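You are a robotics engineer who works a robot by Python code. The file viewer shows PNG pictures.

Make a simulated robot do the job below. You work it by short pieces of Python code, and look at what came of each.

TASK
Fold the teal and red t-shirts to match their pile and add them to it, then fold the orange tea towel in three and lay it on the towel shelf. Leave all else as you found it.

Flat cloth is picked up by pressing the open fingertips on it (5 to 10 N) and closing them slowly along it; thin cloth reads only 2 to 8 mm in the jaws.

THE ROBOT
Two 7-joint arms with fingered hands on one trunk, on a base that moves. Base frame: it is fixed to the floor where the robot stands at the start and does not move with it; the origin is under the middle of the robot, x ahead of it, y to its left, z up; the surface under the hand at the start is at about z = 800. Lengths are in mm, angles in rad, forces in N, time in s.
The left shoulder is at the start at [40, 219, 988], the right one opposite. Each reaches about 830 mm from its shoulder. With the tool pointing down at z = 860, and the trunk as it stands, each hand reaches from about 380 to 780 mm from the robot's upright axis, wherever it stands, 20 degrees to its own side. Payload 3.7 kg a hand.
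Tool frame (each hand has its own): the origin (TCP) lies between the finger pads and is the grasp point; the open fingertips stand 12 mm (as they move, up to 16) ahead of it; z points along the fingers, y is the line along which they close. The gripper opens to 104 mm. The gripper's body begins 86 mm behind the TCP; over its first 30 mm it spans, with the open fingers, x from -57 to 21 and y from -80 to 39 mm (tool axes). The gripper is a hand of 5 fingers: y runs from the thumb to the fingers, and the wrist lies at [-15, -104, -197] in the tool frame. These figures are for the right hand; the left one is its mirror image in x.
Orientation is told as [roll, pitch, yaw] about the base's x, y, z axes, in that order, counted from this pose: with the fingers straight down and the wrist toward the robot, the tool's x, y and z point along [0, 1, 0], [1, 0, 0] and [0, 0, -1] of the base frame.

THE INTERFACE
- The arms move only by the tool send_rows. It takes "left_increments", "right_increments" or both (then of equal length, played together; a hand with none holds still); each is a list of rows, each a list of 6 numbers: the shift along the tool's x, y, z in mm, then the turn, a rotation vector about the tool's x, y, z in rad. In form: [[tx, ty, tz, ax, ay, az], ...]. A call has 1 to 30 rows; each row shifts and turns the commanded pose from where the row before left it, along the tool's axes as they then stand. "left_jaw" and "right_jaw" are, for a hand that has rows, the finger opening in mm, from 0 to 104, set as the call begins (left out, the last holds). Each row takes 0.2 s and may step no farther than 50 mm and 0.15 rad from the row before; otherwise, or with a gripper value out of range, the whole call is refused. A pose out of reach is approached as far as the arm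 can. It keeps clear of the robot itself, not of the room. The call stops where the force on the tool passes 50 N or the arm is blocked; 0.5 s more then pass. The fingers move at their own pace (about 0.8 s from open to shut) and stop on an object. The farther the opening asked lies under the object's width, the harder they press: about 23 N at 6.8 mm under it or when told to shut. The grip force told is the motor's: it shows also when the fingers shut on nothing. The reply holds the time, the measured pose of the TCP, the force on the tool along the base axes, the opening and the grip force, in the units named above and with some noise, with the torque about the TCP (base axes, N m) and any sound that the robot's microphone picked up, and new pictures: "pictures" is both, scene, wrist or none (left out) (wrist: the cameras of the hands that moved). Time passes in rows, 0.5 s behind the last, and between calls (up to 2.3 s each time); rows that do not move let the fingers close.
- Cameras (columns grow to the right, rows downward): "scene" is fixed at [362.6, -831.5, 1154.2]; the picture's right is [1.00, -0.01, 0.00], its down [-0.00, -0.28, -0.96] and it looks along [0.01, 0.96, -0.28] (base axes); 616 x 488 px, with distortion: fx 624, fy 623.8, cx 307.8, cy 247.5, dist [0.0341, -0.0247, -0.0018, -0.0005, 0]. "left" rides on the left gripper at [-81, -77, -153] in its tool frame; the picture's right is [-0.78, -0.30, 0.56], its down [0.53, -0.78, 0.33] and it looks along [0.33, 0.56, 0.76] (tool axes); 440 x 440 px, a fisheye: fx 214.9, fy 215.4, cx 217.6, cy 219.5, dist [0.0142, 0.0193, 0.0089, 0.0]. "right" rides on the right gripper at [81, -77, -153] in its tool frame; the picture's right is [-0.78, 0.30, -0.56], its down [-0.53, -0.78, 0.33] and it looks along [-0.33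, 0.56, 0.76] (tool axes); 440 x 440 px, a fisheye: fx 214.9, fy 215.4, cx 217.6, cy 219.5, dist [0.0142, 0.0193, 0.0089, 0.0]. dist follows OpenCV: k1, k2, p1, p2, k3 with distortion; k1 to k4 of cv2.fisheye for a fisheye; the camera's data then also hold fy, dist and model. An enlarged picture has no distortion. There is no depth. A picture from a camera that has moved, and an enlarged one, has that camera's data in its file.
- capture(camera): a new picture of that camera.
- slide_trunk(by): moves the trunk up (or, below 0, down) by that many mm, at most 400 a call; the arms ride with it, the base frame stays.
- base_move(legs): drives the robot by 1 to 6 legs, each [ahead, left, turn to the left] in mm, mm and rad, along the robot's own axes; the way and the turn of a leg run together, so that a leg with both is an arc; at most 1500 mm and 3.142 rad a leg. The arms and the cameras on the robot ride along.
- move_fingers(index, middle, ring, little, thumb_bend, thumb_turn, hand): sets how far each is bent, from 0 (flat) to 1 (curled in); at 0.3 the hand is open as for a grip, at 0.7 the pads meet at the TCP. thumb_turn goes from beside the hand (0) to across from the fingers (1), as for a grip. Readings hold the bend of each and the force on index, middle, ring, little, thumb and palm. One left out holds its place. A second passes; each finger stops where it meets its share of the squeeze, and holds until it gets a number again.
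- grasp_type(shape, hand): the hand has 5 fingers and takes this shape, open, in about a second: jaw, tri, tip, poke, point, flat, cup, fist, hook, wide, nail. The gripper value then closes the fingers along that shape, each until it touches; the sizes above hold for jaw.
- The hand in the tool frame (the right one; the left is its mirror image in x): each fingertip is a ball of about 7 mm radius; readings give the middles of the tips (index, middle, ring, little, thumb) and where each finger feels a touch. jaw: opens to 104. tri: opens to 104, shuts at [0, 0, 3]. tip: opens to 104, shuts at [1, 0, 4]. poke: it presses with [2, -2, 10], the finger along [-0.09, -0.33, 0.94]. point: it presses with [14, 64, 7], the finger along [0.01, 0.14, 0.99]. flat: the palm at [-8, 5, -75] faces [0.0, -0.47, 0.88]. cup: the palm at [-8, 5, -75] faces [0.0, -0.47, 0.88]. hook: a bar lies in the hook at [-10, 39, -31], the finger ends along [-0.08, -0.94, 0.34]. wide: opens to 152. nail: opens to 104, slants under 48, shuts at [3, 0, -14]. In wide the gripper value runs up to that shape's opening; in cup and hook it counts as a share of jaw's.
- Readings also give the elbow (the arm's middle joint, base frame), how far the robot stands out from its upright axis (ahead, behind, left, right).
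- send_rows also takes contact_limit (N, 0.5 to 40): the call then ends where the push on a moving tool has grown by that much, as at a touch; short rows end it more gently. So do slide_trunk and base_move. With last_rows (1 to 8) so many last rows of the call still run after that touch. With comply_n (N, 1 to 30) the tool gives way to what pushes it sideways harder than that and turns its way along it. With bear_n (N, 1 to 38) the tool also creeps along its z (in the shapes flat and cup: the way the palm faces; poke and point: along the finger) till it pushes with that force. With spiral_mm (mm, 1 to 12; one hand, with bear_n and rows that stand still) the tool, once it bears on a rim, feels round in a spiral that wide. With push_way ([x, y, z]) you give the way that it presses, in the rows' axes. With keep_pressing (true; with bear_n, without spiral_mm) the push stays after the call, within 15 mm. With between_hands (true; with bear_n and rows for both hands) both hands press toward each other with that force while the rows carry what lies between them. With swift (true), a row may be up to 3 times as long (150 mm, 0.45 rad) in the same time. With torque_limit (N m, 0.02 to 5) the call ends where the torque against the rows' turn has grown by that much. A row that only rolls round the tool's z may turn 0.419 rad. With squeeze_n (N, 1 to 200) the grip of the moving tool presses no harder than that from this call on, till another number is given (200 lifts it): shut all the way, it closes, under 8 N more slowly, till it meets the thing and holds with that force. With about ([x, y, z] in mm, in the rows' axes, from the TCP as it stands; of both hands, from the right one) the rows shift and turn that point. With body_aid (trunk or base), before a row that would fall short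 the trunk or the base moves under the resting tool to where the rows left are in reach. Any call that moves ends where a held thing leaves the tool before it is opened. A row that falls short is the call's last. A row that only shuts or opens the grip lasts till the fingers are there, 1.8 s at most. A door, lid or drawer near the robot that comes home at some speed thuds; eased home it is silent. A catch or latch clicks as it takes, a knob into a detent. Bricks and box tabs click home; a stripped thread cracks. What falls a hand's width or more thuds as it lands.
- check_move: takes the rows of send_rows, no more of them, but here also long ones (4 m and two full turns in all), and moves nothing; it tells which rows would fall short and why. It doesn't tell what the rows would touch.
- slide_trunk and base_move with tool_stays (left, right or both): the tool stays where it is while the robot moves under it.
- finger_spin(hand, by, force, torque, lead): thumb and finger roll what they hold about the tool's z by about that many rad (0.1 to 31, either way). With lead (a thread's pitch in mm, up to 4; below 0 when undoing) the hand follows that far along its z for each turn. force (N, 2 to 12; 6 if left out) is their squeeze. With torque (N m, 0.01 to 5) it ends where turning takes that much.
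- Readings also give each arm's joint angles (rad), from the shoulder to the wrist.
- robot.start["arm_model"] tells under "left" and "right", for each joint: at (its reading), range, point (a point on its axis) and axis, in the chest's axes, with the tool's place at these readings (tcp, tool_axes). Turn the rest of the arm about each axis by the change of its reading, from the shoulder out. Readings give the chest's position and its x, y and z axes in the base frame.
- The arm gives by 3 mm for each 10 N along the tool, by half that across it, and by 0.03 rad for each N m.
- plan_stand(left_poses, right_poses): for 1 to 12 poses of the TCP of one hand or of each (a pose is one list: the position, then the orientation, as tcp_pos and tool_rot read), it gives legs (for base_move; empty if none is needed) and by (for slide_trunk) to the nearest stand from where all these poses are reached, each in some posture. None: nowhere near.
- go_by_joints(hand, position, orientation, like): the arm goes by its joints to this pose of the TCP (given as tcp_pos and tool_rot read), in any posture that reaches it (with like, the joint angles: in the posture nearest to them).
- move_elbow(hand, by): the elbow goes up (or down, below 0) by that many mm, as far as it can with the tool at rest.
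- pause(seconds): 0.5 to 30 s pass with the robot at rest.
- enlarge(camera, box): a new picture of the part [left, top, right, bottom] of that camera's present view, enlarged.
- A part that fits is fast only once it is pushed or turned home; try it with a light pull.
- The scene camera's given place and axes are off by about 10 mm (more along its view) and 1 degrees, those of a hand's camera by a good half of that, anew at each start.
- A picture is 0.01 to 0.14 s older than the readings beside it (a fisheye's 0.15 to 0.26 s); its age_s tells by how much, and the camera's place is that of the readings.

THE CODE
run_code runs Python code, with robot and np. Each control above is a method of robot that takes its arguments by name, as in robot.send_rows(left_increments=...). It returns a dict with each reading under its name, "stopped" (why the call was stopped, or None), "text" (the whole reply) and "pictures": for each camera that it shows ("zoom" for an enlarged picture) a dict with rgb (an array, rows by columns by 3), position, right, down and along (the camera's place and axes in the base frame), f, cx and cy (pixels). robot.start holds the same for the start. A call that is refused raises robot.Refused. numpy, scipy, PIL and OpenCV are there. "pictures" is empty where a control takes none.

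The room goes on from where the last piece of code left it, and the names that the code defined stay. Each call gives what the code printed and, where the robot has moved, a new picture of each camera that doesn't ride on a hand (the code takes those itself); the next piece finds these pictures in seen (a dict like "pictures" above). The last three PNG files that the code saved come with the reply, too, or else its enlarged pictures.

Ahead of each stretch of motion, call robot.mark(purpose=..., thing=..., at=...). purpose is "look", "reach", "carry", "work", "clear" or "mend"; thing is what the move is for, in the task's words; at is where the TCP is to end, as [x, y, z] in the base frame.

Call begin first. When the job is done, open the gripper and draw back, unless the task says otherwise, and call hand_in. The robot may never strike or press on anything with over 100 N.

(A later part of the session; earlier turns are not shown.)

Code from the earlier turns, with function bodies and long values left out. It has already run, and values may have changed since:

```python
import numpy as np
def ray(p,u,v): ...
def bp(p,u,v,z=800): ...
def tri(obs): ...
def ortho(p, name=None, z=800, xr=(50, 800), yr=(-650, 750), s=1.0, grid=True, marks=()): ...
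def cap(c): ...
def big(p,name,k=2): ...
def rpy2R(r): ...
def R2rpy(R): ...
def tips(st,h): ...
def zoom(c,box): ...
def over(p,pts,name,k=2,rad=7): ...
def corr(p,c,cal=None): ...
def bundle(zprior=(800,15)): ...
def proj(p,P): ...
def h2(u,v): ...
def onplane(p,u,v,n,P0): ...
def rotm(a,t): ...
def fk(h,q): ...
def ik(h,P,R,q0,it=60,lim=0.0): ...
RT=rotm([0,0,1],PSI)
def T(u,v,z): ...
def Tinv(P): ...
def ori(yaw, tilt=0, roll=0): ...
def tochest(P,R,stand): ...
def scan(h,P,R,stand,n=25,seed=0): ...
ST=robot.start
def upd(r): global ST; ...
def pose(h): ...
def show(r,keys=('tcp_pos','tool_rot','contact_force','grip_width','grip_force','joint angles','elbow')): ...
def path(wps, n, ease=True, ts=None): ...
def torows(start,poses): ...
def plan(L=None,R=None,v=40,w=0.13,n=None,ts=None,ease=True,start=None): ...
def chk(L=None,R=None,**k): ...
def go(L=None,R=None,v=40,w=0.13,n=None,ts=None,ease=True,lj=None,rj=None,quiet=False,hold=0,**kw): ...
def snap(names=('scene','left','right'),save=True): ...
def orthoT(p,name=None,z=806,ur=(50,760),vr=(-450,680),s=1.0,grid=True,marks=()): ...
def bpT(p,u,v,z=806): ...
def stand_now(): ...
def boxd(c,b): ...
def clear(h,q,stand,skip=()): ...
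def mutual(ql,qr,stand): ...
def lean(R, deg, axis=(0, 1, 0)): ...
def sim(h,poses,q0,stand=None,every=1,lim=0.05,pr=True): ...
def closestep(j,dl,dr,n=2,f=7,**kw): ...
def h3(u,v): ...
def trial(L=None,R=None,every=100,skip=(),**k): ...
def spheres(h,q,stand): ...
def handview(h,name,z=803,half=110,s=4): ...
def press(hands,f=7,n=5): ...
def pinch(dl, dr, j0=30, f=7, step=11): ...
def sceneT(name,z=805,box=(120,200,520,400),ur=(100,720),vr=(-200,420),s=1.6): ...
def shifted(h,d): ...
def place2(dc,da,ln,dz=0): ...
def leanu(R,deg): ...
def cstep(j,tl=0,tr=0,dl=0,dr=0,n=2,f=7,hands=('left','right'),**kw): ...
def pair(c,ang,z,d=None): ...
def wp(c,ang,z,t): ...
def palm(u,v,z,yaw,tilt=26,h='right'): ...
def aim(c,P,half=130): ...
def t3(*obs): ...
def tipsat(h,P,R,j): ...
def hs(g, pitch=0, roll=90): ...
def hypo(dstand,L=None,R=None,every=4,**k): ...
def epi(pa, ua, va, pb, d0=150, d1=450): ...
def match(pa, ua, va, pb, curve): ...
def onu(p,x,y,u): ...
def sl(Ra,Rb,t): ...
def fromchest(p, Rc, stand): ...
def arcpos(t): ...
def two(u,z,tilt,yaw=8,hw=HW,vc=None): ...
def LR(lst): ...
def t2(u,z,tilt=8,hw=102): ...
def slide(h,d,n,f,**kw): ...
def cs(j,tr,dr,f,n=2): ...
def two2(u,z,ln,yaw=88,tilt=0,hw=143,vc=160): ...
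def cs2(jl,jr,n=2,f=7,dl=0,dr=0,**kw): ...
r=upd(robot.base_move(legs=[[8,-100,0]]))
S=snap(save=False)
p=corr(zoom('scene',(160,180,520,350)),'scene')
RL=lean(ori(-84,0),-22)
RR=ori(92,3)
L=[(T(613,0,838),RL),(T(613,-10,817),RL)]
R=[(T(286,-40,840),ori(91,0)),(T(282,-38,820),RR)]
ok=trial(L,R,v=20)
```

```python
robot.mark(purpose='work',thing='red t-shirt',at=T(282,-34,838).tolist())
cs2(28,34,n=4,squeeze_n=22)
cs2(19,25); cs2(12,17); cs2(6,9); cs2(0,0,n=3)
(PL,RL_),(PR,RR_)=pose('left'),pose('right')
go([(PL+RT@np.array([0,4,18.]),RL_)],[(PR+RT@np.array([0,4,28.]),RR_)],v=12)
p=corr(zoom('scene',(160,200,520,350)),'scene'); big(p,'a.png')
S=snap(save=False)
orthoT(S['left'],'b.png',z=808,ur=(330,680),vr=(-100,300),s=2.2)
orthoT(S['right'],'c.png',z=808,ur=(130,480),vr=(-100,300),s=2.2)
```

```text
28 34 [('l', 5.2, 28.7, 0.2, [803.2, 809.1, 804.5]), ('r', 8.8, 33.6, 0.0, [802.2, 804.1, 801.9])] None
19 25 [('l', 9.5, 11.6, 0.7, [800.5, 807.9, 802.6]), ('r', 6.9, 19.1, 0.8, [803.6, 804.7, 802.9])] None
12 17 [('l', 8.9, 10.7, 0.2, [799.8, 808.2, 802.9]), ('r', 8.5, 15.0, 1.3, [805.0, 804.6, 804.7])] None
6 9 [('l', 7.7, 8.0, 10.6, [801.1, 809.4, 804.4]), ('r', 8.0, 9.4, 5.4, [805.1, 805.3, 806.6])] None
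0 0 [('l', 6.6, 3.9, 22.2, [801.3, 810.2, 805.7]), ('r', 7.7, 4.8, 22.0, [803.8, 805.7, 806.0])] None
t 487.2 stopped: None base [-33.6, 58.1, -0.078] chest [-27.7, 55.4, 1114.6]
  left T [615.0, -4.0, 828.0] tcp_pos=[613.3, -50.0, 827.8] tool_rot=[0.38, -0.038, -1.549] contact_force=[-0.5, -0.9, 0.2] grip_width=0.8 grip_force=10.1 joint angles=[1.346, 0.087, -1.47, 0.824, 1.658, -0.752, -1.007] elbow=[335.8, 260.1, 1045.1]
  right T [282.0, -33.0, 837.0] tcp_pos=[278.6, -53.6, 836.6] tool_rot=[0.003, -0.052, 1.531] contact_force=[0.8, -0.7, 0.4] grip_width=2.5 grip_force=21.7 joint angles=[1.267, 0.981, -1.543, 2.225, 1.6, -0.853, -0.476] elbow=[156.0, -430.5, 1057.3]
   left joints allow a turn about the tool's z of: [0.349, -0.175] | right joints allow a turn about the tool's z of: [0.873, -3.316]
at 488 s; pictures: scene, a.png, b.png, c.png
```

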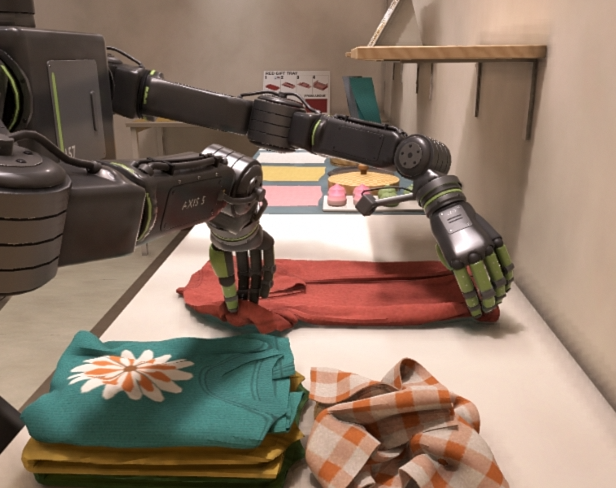

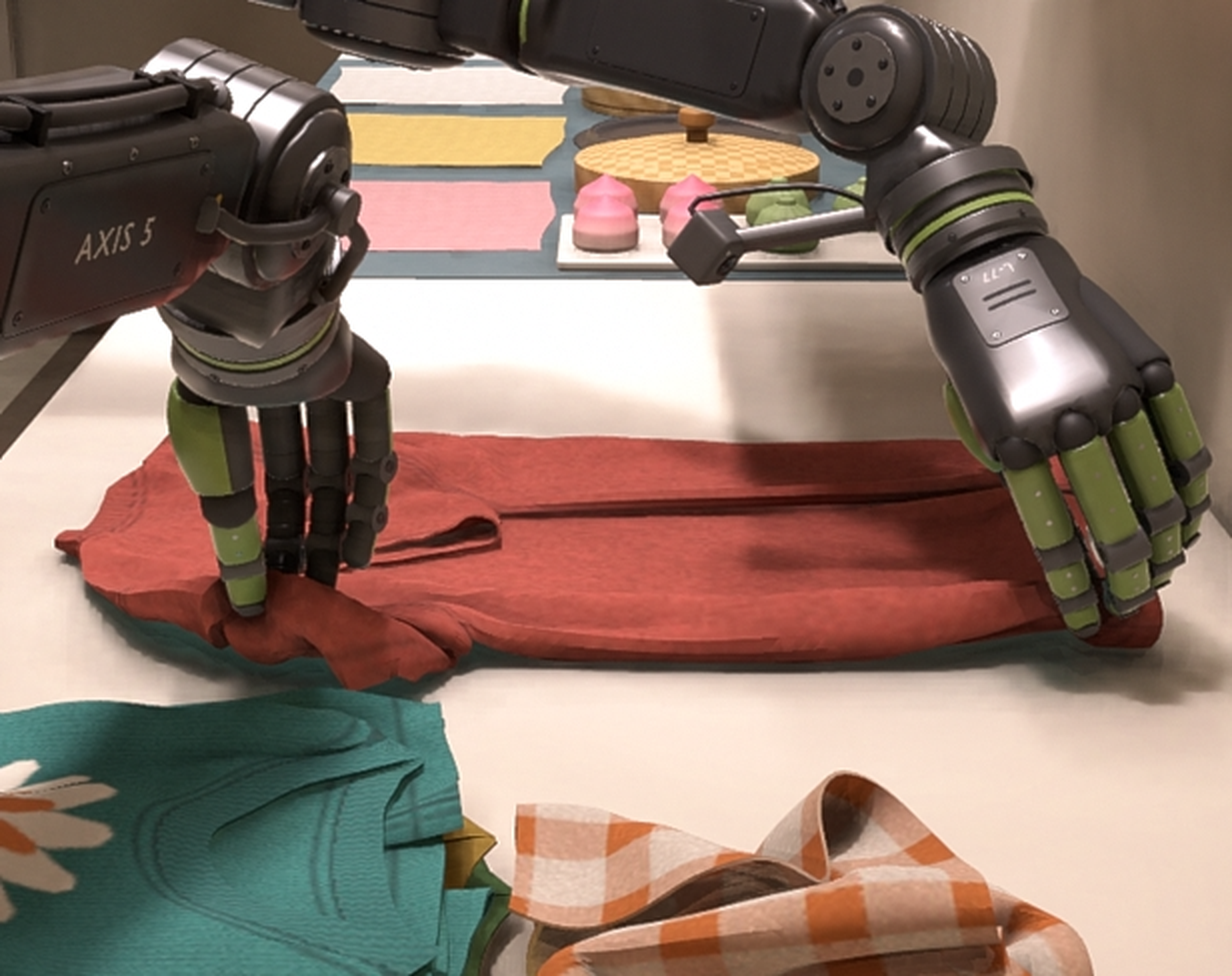

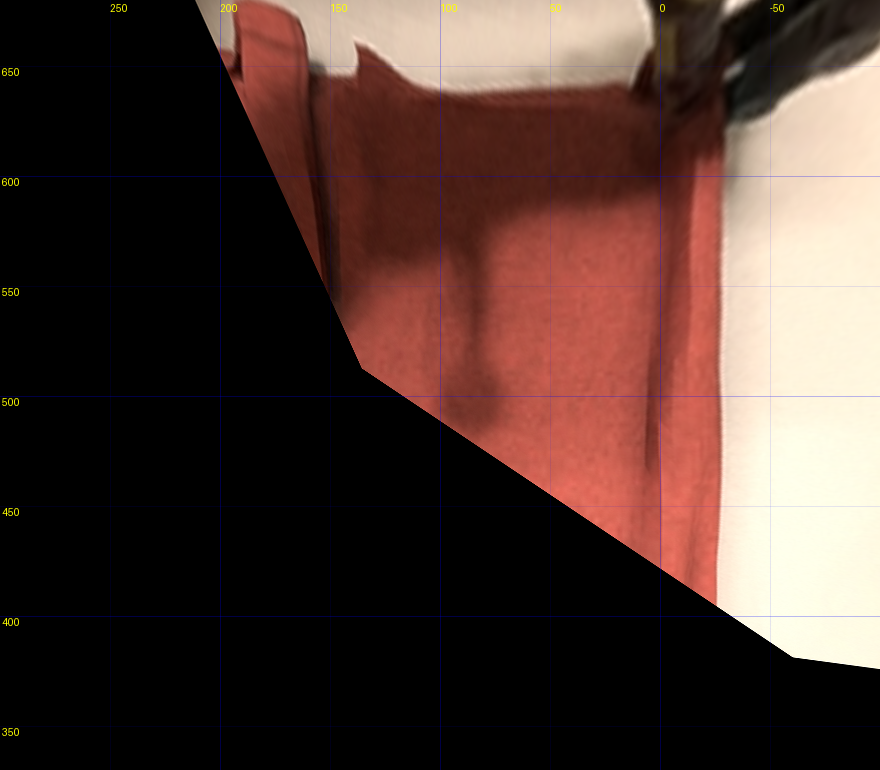

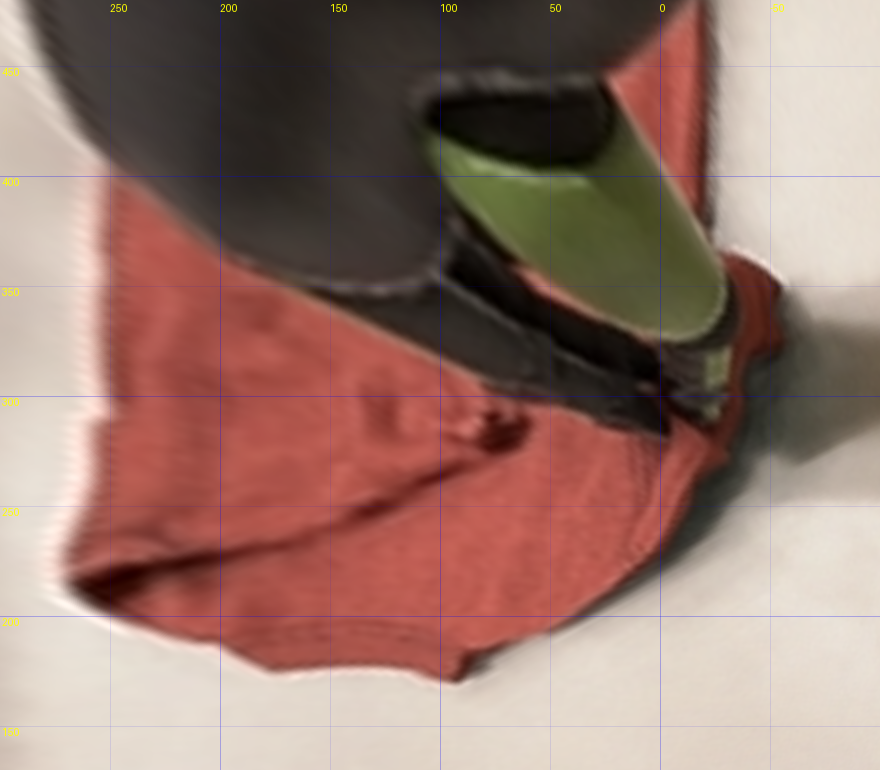

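```python
robot.mark(purpose='work',thing='red t-shirt',at=T(282,122,836).tolist())
L=[];R=[]
for th,yw,tl,tr in [(50,91,4,-2),(90,90,9,-8),(130,89,14,-13),(160,88,18,-16)]:
    a=np.radians(th)
    L.append((T(615,33+43*np.cos(a)*-1,817+34*np.sin(a)),lean(ori(-84,tl),-24)))
    R.append((T(282,43-80*np.cos(a),818+62*np.sin(a)),ori(yw,tr)))
print([np.round(Tinv(a[0])) for a in L],[np.round(Tinv(a[0])) for a in R])
ok=trial(L,R,v=20); print(ok)
if ok[0] and ok[1]>15 and ok[2]>20:
    go(L,R,v=20)
S=snap(save=False)
p=corr(zoom('scene',(160,200,520,350)),'scene'); big(p,'a.png')
orthoT(S['left'],'b.png',z=808,ur=(330,680),vr=(-100,300),s=2.2)
orthoT(S['right'],'c.png',z=808,ur=(130,480),vr=(-100,300),s=2.2)
```

```text
[array([615.,   5., 843.]), array([615.,  33., 851.]), array([615.,  61., 843.]), array([615.,  73., 829.])] [array([282.,  -8., 865.]), array([282.,  43., 880.]), array([282.,  94., 865.]), array([282., 118., 839.])]
clear {'left': ((60, 'wrist', 'shelf'), 3), 'right': ((79, 'knuckle', 'table'), 11)} mutual ((99, 'fore', 'knuckle'), 11) end q {'left': [1.13, 0.35, -1.16, 0.93, 1.98, -0.8, -1.57], 'right': [1.45, 0.23, -1.65, 1.94, 1.36, -1.16, 0.19]}
12 rows; every row is in reach
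left fingertips at the last pose, as now bent (base frame): [[614.0, 18.0, 826.0], [629.0, 19.0, 832.0], [644.0, 26.0, 840.0], [653.0, 29.0, 858.0], [621.0, 31.0, 826.0]]
right fingertips at the last pose, as now bent (base frame): [[286.0, 107.0, 833.0], [303.0, 101.0, 836.0], [318.0, 98.0, 838.0], [334.0, 102.0, 850.0], [290.0, 95.0, 841.0]]
(True, 60, 99)
t 491.1 stopped: None base [-33.6, 58.1, -0.078] chest [-28.6, 58.1, 1116.4]
  left T [615.0, 73.0, 830.0] tcp_pos=[618.6, 27.1, 829.7] tool_rot=[0.45, -0.328, -1.68] contact_force=[-0.4, -0.3, -0.6] grip_width=0.4 grip_force=10.0 joint angles=[1.126, 0.337, -1.133, 0.939, 1.943, -0.803, -1.559] elbow=[309.9, 337.7, 994.7]
  right T [282.0, 119.0, 840.0] tcp_pos=[290.2, 97.4, 840.0] tool_rot=[-0.004, 0.28, 1.463] contact_force=[0.3, 0.1, 0.1] grip_width=2.2 grip_force=22.0 joint angles=[1.445, 0.243, -1.635, 1.951, 1.346, -1.169, 0.197] elbow=[296.1, -243.6, 1076.4]
   left joints allow a turn about the tool's z of: [0.524, -0.524] | right joints allow a turn about the tool's z of: [2.269, -2.269]
at 491 s; pictures: scene, a.png, b.png, c.png
```

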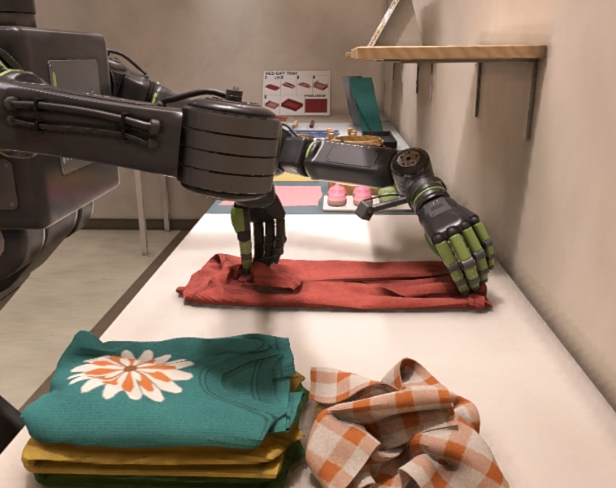

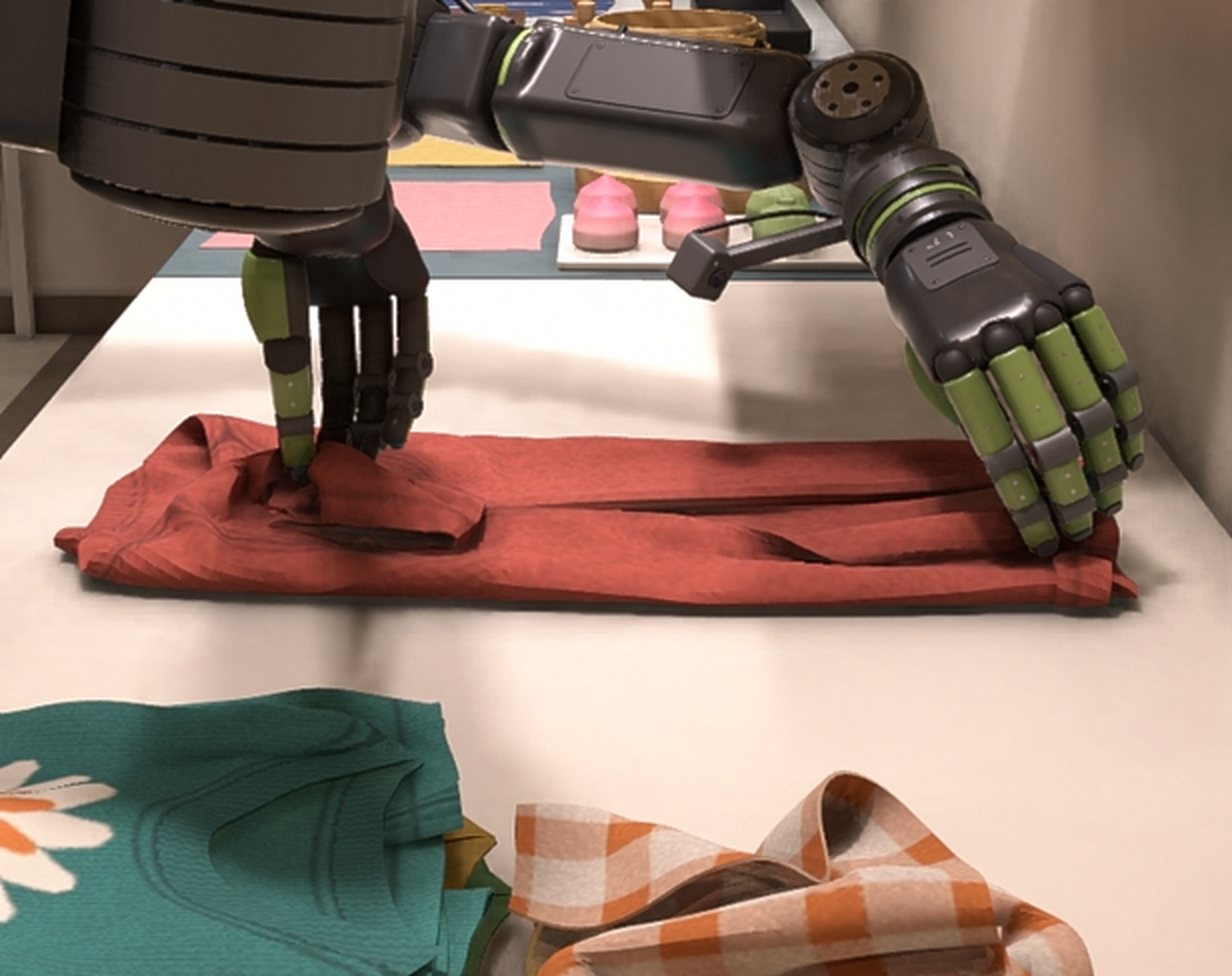

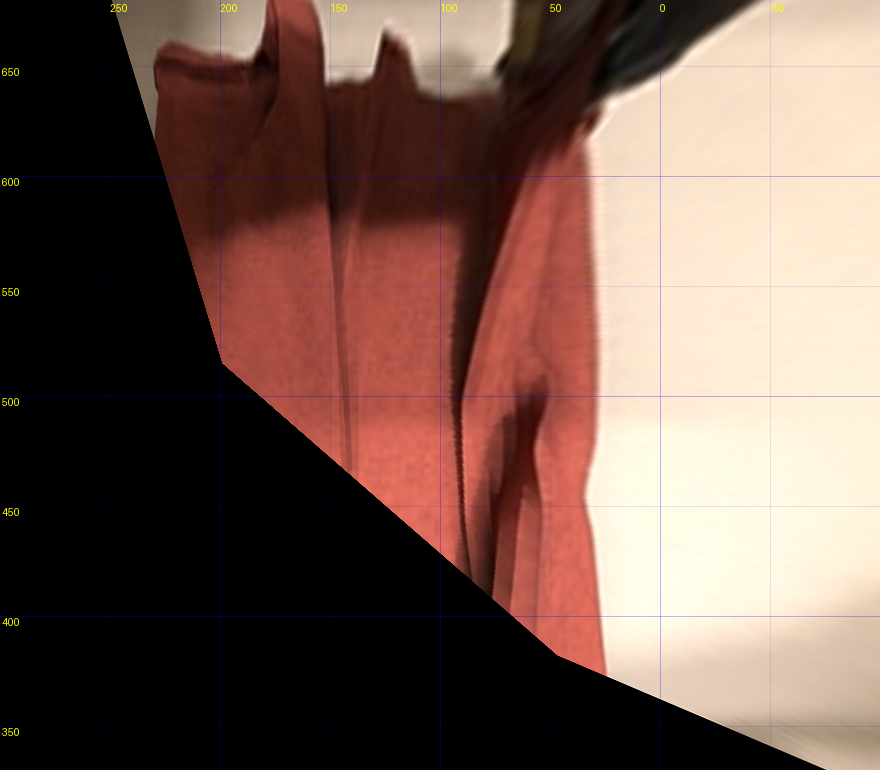

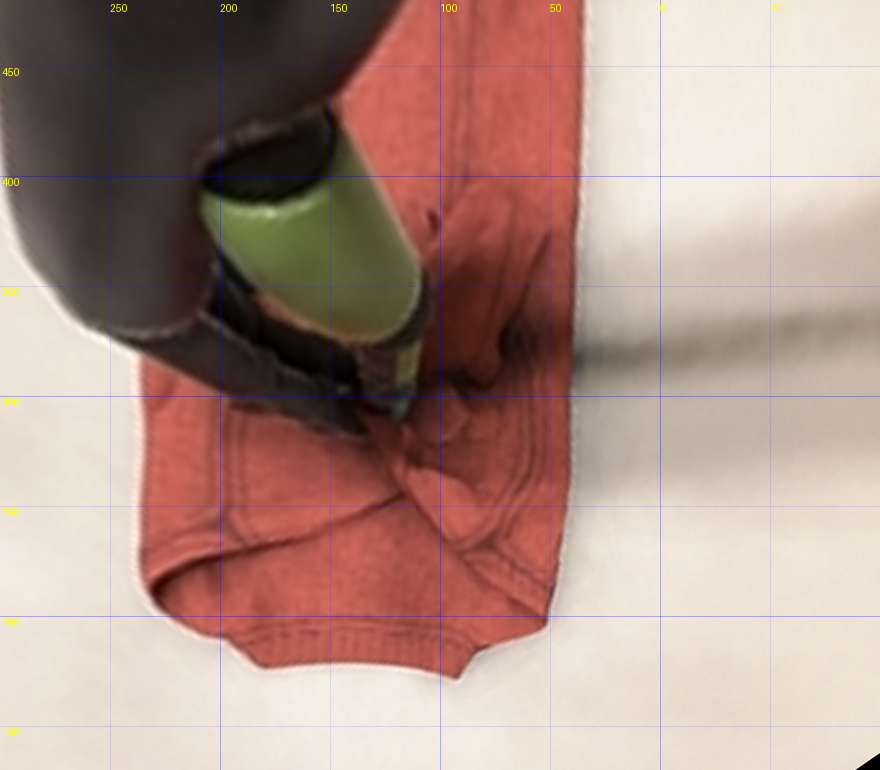

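```python
robot.mark(purpose='clear',thing='red t-shirt',at=T(284,190,860).tolist())
go([(T(615,78,824),lean(ori(-84,16),-24))],[(T(282,127,831),ori(88,-14))],v=10,quiet=True)
L=[(T(615,86,826),lean(ori(-84,12),-24)),(T(615,102,828),lean(ori(-84,6),-24)),(T(615,128,834),lean(ori(-84,3),-24)),(T(610,142,850),lean(ori(-84,0),-26))]
R=[(T(282,135,830),ori(88,-8)),(T(283,152,829.5),ori(88,2)),(T(284,182,831),ori(88,8)),(T(284,196,860),ori(88,8))]
ok=trial(L,R,v=9,ts=[0,0.22,0.45,0.75,1]); print(ok)
if ok[0] and ok[1]>15 and ok[2]>20:
    go(L,R,v=9,ts=[0,0.22,0.45,0.75,1],ease=False,lj=26,rj=26)
S=snap(save=False)
p=corr(zoom('scene',(160,200,520,350)),'scene'); big(p,'a.png')
orthoT(S['left'],'b.png',z=808,ur=(330,700),vr=(-50,300),s=2.4)
orthoT(S['right'],'c.png',z=810,ur=(130,680),vr=(-50,300),s=2)
```

```text
clear {'left': ((48, 'wrist', 'shelf'), 19), 'right': ((73, 'knuckle', 'table'), 0)} mutual ((96, 'fore', 'knuckle'), 19) end q {'left': [1.32, 0.51, -1.42, 1.18, 1.68, -0.76, -1.1], 'right': [1.3, 0.27, -1.56, 1.95, 1.18, -0.83, 0.18]}
20 rows; every row is in reach
left fingertips at the last pose, as now bent (base frame): [[615.0, 89.0, 844.0], [629.0, 89.0, 851.0], [644.0, 96.0, 861.0], [652.0, 95.0, 879.0], [620.0, 102.0, 848.0]]
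right fingertips at the last pose, as now bent (base frame): [[296.0, 186.0, 857.0], [312.0, 179.0, 858.0], [328.0, 175.0, 859.0], [343.0, 174.0, 872.0], [299.0, 172.0, 859.0]]
(True, 48, 96)
t 496.4 stopped: None base [-33.6, 58.1, -0.078] chest [-28.7, 58.5, 1116.6]
  left T [608.0, 143.0, 851.0] tcp_pos=[617.2, 97.3, 850.7] tool_rot=[0.448, -0.049, -1.552] contact_force=[1.3, -0.4, 0.9] grip_width=26.2 grip_force=0.1 joint angles=[1.309, 0.51, -1.381, 1.19, 1.663, -0.782, -1.103] elbow=[310.7, 387.9, 1045.4]
  right T [286.0, 196.0, 860.0] tcp_pos=[299.6, 174.2, 860.3] tool_rot=[0.001, -0.14, 1.457] contact_force=[0.3, -1.2, -0.2] grip_width=27.0 grip_force=0.1 joint angles=[1.295, 0.272, -1.546, 1.957, 1.168, -0.845, 0.192] elbow=[285.9, -253.5, 1033.3]
   left joints allow a turn about the tool's z of: [1.047, -0.349] | right joints allow a turn about the tool's z of: [2.618, -3.142]
at 496 s; pictures: scene, a.png, b.png, c.png
```

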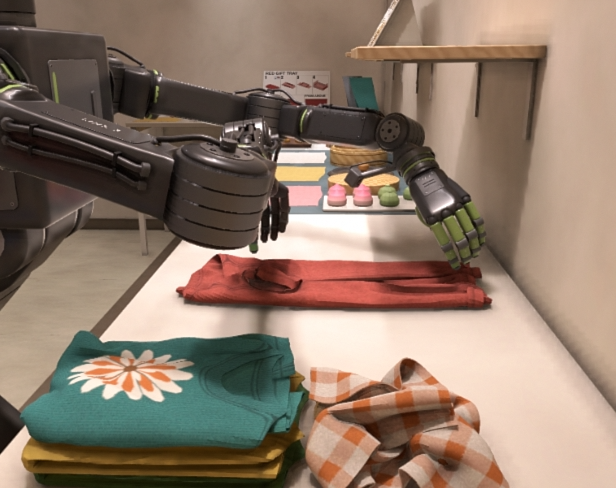

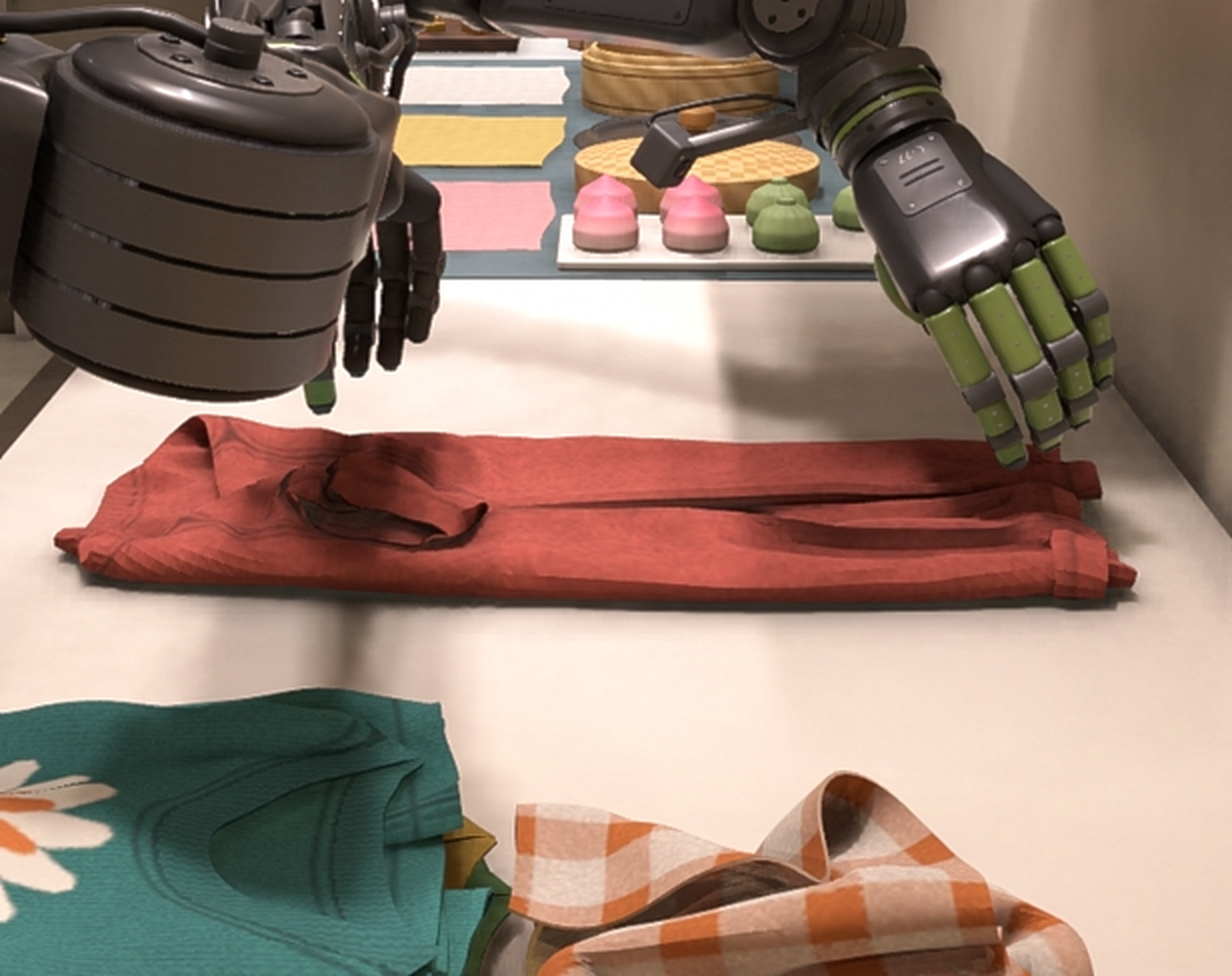

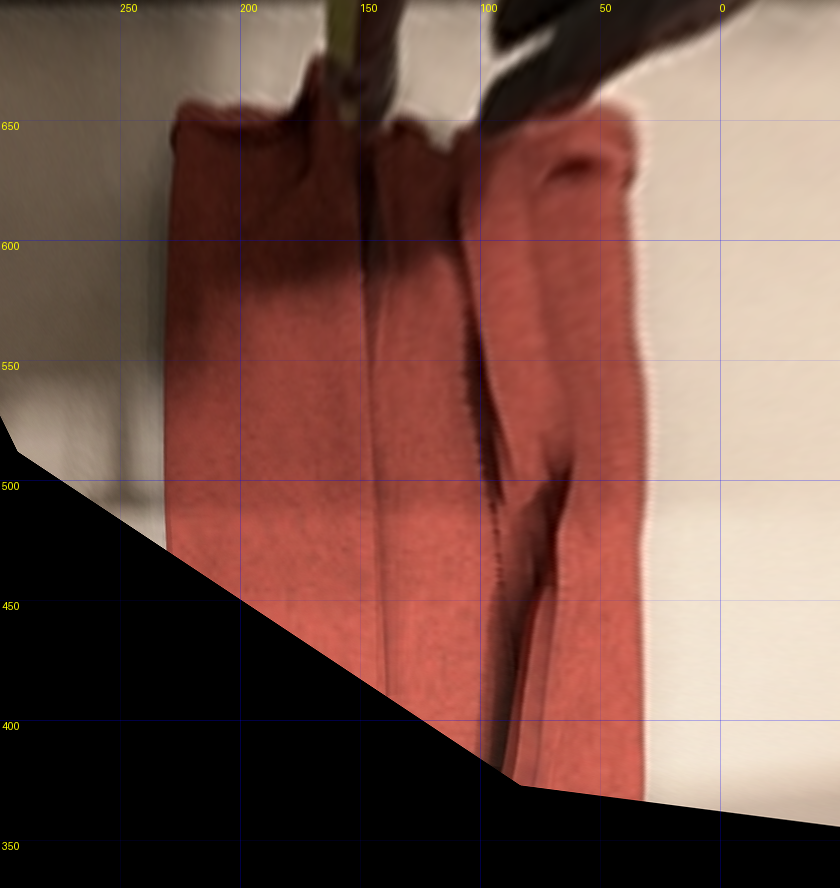

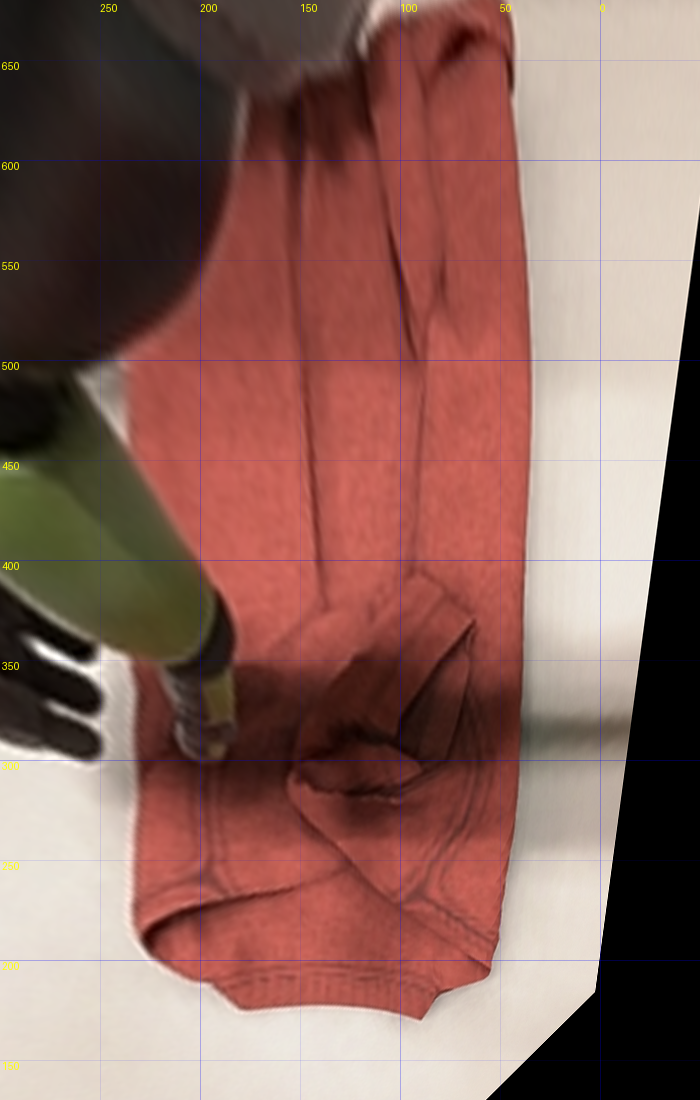

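```python
robot.mark(purpose='reach',thing='red t-shirt',at=T(626,62,832).tolist())
YW=24
L=[(T(612,190,858),lean(ori(-55,0),-14)),(T(622,208,850),ori(-YW-6,2)),(T(626,208,836),ori(-YW,0))]
R=[(T(400,110,885),ori(62,5)),(T(560,62,870),ori(YW+6,4)),(T(626,60,836),ori(YW,0))]
ok=trial(L,R,ts=[0,0.4,0.75,1]); print(ok)
print(tipsat('left',*L[-1],40),tipsat('right',*R[-1],40))
if ok[0] and ok[1]>15 and ok[2]>15:
    go(L,R,ts=[0,0.4,0.75,1],lj=40,rj=40)
    handview('left','a.png',z=806); handview('right','b.png',z=806)
    p=corr(zoom('scene',(380,220,540,340)),'scene'); big(p,'c.png')
```

```text
clear {'left': ((22, 'fingers', 'wall'), 14), 'right': ((22, 'fingers', 'wall'), 15)} mutual ((13, 'cam', 'cam'), 15) end q {'left': [1.39, 0.52, -1.54, 1.13, 1.3, -0.83, 0.26], 'right': [1.36, 0.14, -1.44, 0.93, 1.08, -0.92, 0.46]}
16 rows; every row is in reach
left fingertips at the last pose, as now bent (base frame): [[656.0, 146.0, 831.0], [664.0, 161.0, 831.0], [672.0, 176.0, 836.0], [680.0, 188.0, 848.0], [622.0, 171.0, 832.0]]
right fingertips at the last pose, as now bent (base frame): [[646.0, 26.0, 831.0], [651.0, 10.0, 831.0], [657.0, -6.0, 834.0], [665.0, -18.0, 847.0], [609.0, 7.0, 832.0]]
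(True, 22, 13)
[[649. 191. 833.]
 [656. 207. 832.]
 [663. 222. 836.]
 [669. 236. 853.]
 [601. 219. 834.]] [[649.  77. 833.]
 [656.  61. 832.]
 [663.  46. 836.]
 [669.  32. 853.]
 [601.  49. 834.]]
at 496 s; pictures: scene
```

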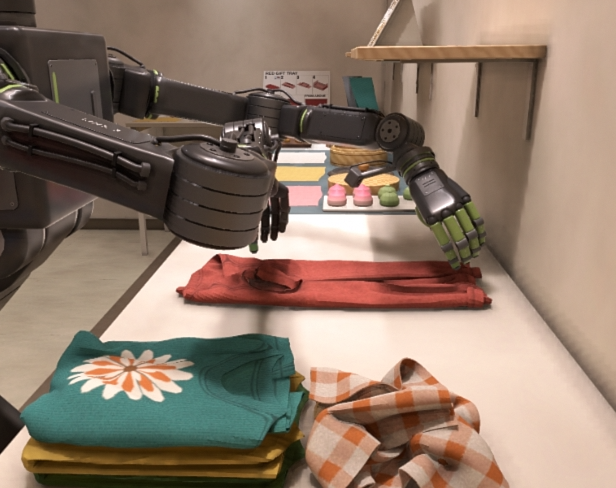

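```python
for YW,vl,vr in [(28,206,62),(32,205,63),(36,204,64),(40,204,64)]:
    L=[(T(612,190,858),lean(ori(-55,0),-14)),(T(622,vl,850),ori(-YW-6,2)),(T(626,vl,836),ori(-YW,0))]
    R=[(T(400,110,885),ori(62,5)),(T(560,vr,870),ori(YW+6,4)),(T(626,vr,836),ori(YW,0))]
    rows,PP=plan(L,R,ts=[0,0.4,0.75,1]); sd=stand_now()
    Q={h:sim(h,PP[h],ST[h+'_joint angles'],every=100,lim=0.02,pr=False) for h in PP}
    print(YW,vl-vr,min((mutual(a,b,sd),i) for i,(a,b) in enumerate(zip(Q['left'],Q['right']))),mutual(Q['left'][-1],Q['right'][-1],sd))
```

```text
28 144 ((23, 'cam', 'cam'), 15) (23, 'cam', 'cam')
32 142 ((36, 'cam', 'cam'), 15) (36, 'cam', 'cam')
36 140 ((41, 'cam', 'knuckle'), 6) (49, 'cam', 'cam')
40 140 ((42, 'cam', 'knuckle'), 5) (60, 'knuckle', 'knuckle')
at 496 s; pictures: none, as the robot has not moved
```

```python
YW=30; vl,vr=204,62
L=[(T(612,190,858),lean(ori(-55,0),-14)),(T(622,vl,850),ori(-YW-6,2)),(T(626,vl,836),ori(-YW,0))]
R=[(T(400,110,885),ori(62,5)),(T(560,vr,870),ori(YW+6,4)),(T(626,vr,836),ori(YW,0))]
ok=trial(L,R,ts=[0,0.4,0.75,1]); print(ok)
if ok[0] and ok[1]>15 and ok[2]>20:
    go(L,R,ts=[0,0.4,0.75,1],lj=40,rj=40)
    handview('left','a.png',z=806); handview('right','b.png',z=806)
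    p=corr(zoom('scene',(380,220,540,340)),'scene'); big(p,'c.png')
```

```text
clear {'left': ((21, 'knuckle', 'wall'), 14), 'right': ((21, 'knuckle', 'wall'), 15)} mutual ((29, 'cam', 'cam'), 15) end q {'left': [1.39, 0.51, -1.52, 1.08, 1.4, -0.82, 0.08], 'right': [1.36, 0.14, -1.44, 0.89, 1.18, -0.89, 0.29]}
16 rows; every row is in reach
left fingertips at the last pose, as now bent (base frame): [[654.0, 141.0, 831.0], [663.0, 155.0, 832.0], [673.0, 169.0, 836.0], [683.0, 180.0, 848.0], [623.0, 169.0, 833.0]]
right fingertips at the last pose, as now bent (base frame): [[644.0, 30.0, 831.0], [652.0, 15.0, 831.0], [659.0, -1.0, 834.0], [668.0, -12.0, 847.0], [610.0, 7.0, 832.0]]
(True, 21, 29)
t 500.1 stopped: None base [-33.6, 58.1, -0.078] chest [-27.4, 57.8, 1115.3]
  left T [627.0, 205.0, 835.0] tcp_pos=[640.8, 158.0, 835.2] tool_rot=[0.007, 0.001, -0.599] contact_force=[-0.1, -0.1, 0.3] grip_width=39.6 grip_force=0.2 joint angles=[1.405, 0.51, -1.536, 1.091, 1.405, -0.819, 0.084] elbow=[318.4, 388.0, 1069.8]
  right T [626.0, 61.0, 834.0] tcp_pos=[629.1, 14.7, 834.1] tool_rot=[-0.001, -0.002, 0.453] contact_force=[-0.4, -0.2, -0.4] grip_width=40.1 grip_force=0.1 joint angles=[1.356, 0.152, -1.424, 0.922, 1.155, -0.901, 0.297] elbow=[301.3, -213.7, 1049.8]
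   left joints allow a turn about the tool's z of: [0.698, -1.745] | right joints allow a turn about the tool's z of: [1.222, -0.524]
at 500 s; pictures: scene, a.png, b.png, c.png
```

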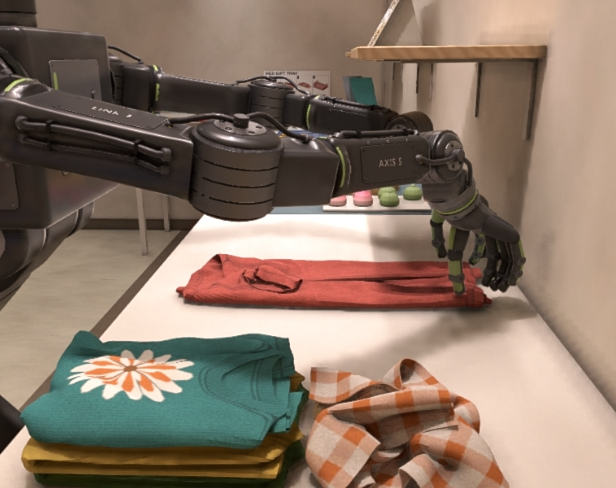

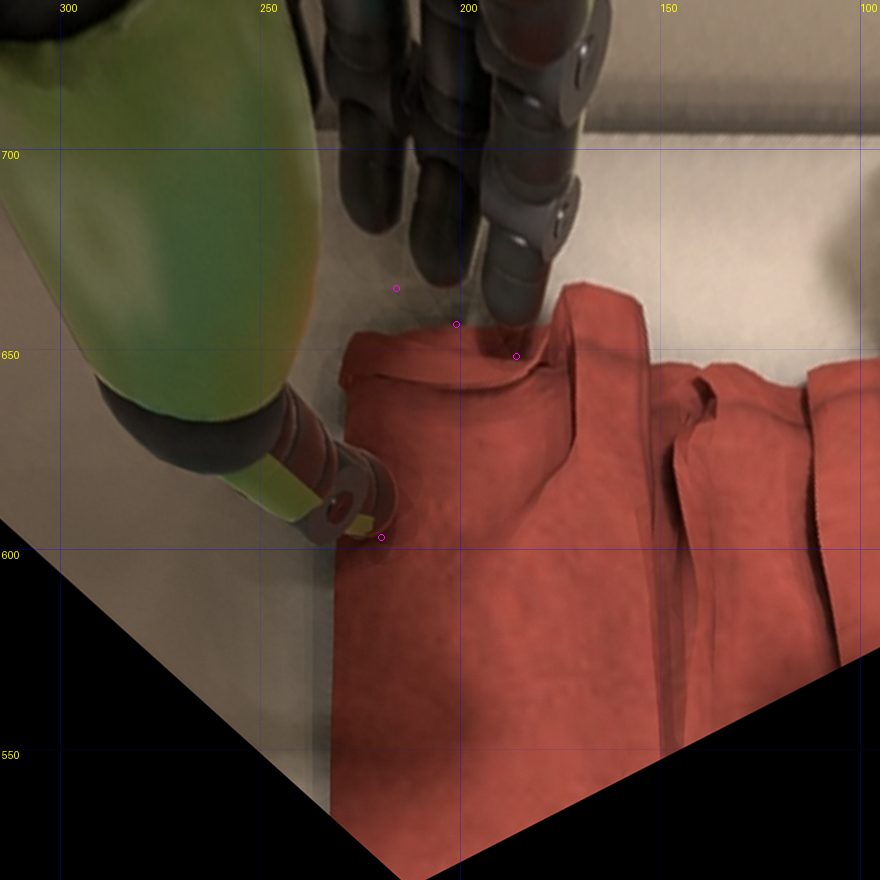

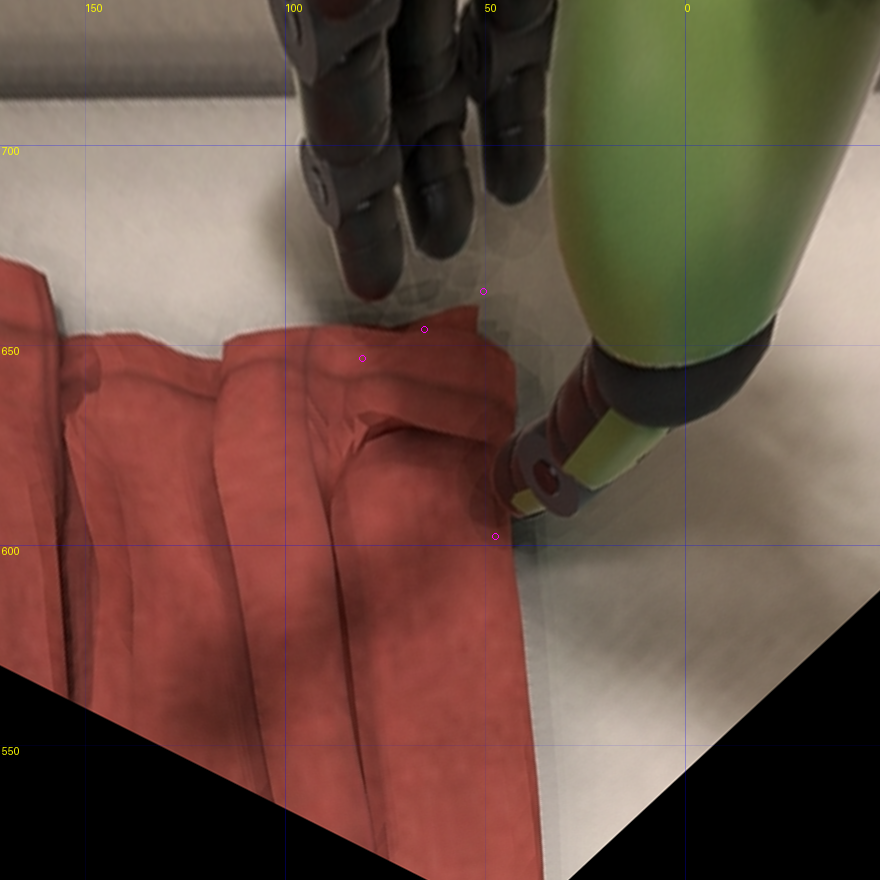

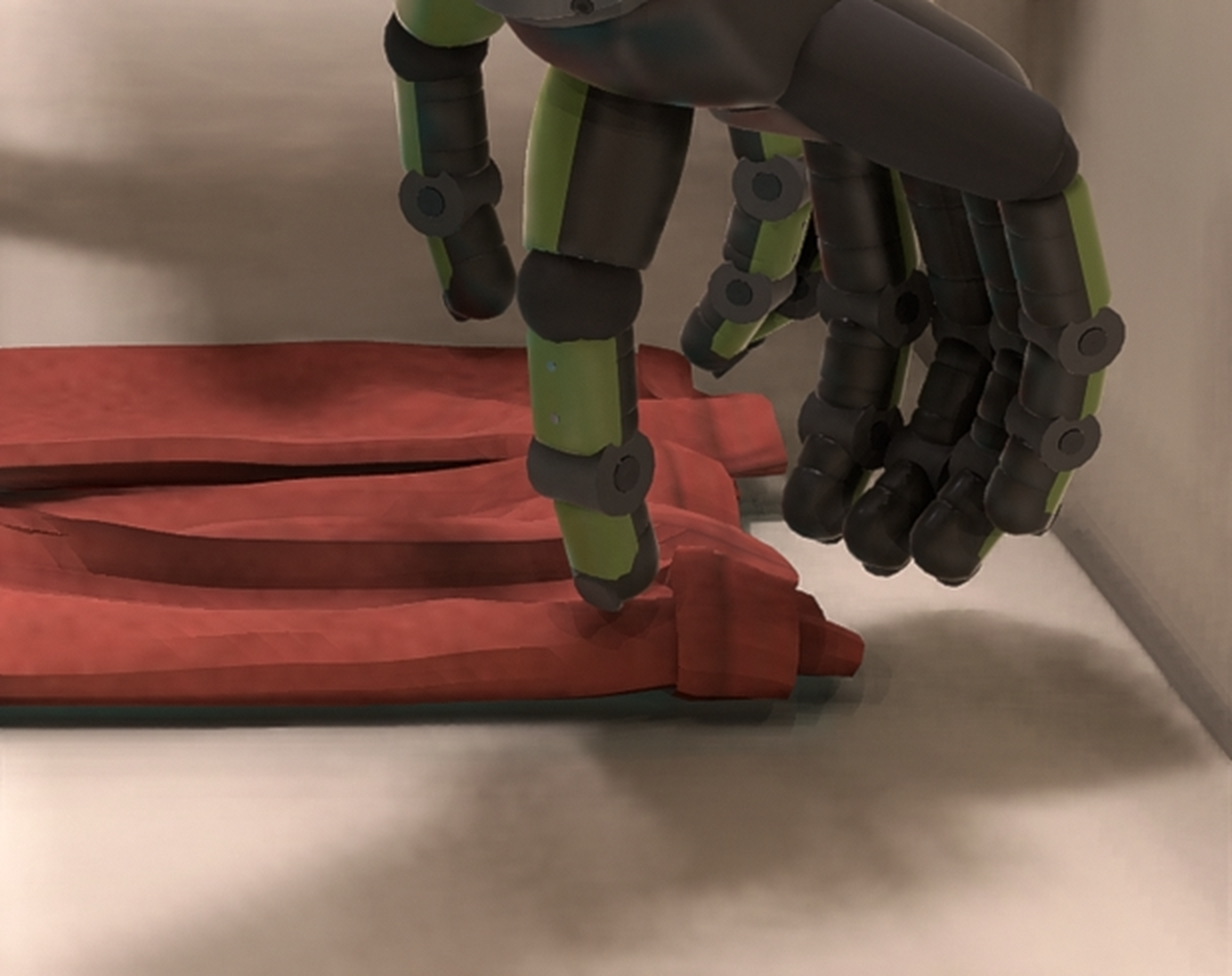

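```python
p=corr(zoom('scene',(380,220,540,340)),'scene')
def atv(p,u,v,vv):
    a=np.array(p['position']); d=ray(p,*h2(u,v)); d=np.array(d[1] if isinstance(d,tuple) else d)
    A=Tinv(a); D=RT.T@d; t=(vv-A[1])/D[1]; return np.round(A+t*D,1)
print(atv(p,1125,340,45),atv(p,1125,340,60),atv(p,945,550,47), Tinv(tips(ST,'right')[2]))
print(bpT(p,1056,530,801),bpT(p,1230,760,801))
```

```text
[690.5  45.  878.1] [695.3  60.  873.2] [661.8  47.  835.7] [663.49409958  50.42903551 833.48150165]
[714.  152.5 801. ] [712.9  30.1 801. ]
at 500 s; pictures: 903_zoom.png
```

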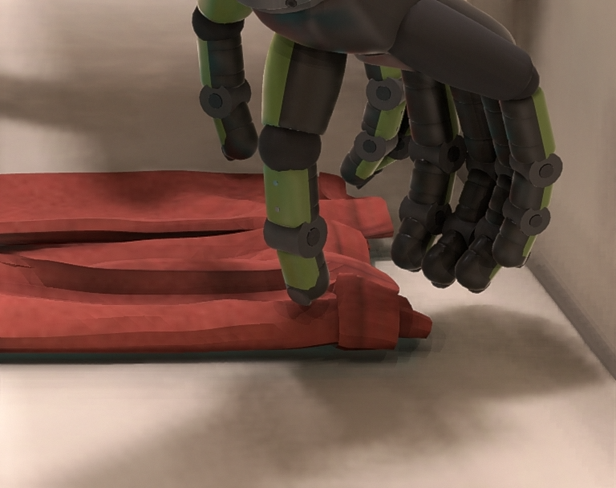

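```python
robot.mark(purpose='work',thing='red t-shirt',at=T(635,69,812).tolist())
YW=33
L=[(T(634,201,828),ori(-YW,-1)),(T(635,201,817),ori(-YW,-2))]
R=[(T(634,69,828),ori(YW,-1)),(T(635,69,817),ori(YW,-2))]
ok=trial(L,R,v=8); print(ok)
if ok[0] and ok[1]>7 and ok[2]>20:
    r=go(L,R,v=8,contact_limit=8)
    handview('left','a.png',z=806); handview('right','b.png',z=806)
    p=corr(zoom('scene',(380,220,540,340)),'scene'); big(p,'c.png')
```

```text
clear {'left': ((9, 'knuckle', 'wall'), 4), 'right': ((9, 'knuckle', 'wall'), 4)} mutual ((24, 'cam', 'cam'), 4) end q {'left': [1.37, 0.44, -1.51, 0.94, 1.49, -0.83, -0.09], 'right': [1.34, 0.03, -1.4, 0.68, 1.25, -0.88, 0.08]}
5 rows; every row is in reach
left fingertips at the last pose, as now bent (base frame): [[666.0, 131.0, 812.0], [676.0, 145.0, 812.0], [686.0, 158.0, 816.0], [697.0, 169.0, 828.0], [625.0, 169.0, 815.0]]
right fingertips at the last pose, as now bent (base frame): [[659.0, 41.0, 813.0], [667.0, 26.0, 813.0], [675.0, 11.0, 816.0], [685.0, 0.0, 829.0], [613.0, 9.0, 816.0]]
(True, 9, 24)
t 502.2 stopped: None base [-33.6, 58.1, -0.078] chest [-27.4, 58.0, 1115.3]
  left T [635.0, 201.0, 817.0] tcp_pos=[648.3, 153.2, 817.3] tool_rot=[-0.004, 0.033, -0.643] contact_force=[-0.1, -0.6, -0.2] grip_width=39.6 grip_force=0.0 joint angles=[1.372, 0.435, -1.506, 0.942, 1.484, -0.836, -0.08] elbow=[321.1, 368.4, 1057.9]
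  right T [635.0, 70.0, 819.0] tcp_pos=[638.6, 22.7, 818.6] tool_rot=[0.007, 0.031, 0.497] contact_force=[0.6, -0.6, 0.0] grip_width=40.1 grip_force=0.1 joint angles=[1.339, 0.056, -1.393, 0.724, 1.234, -0.89, 0.112] elbow=[304.6, -185.1, 1046.8]
   left joints allow a turn about the tool's z of: [0.524, -1.571] | right joints allow a turn about the tool's z of: [1.047, -0.349]
at 502 s; pictures: scene, a.png, b.png, c.png
```

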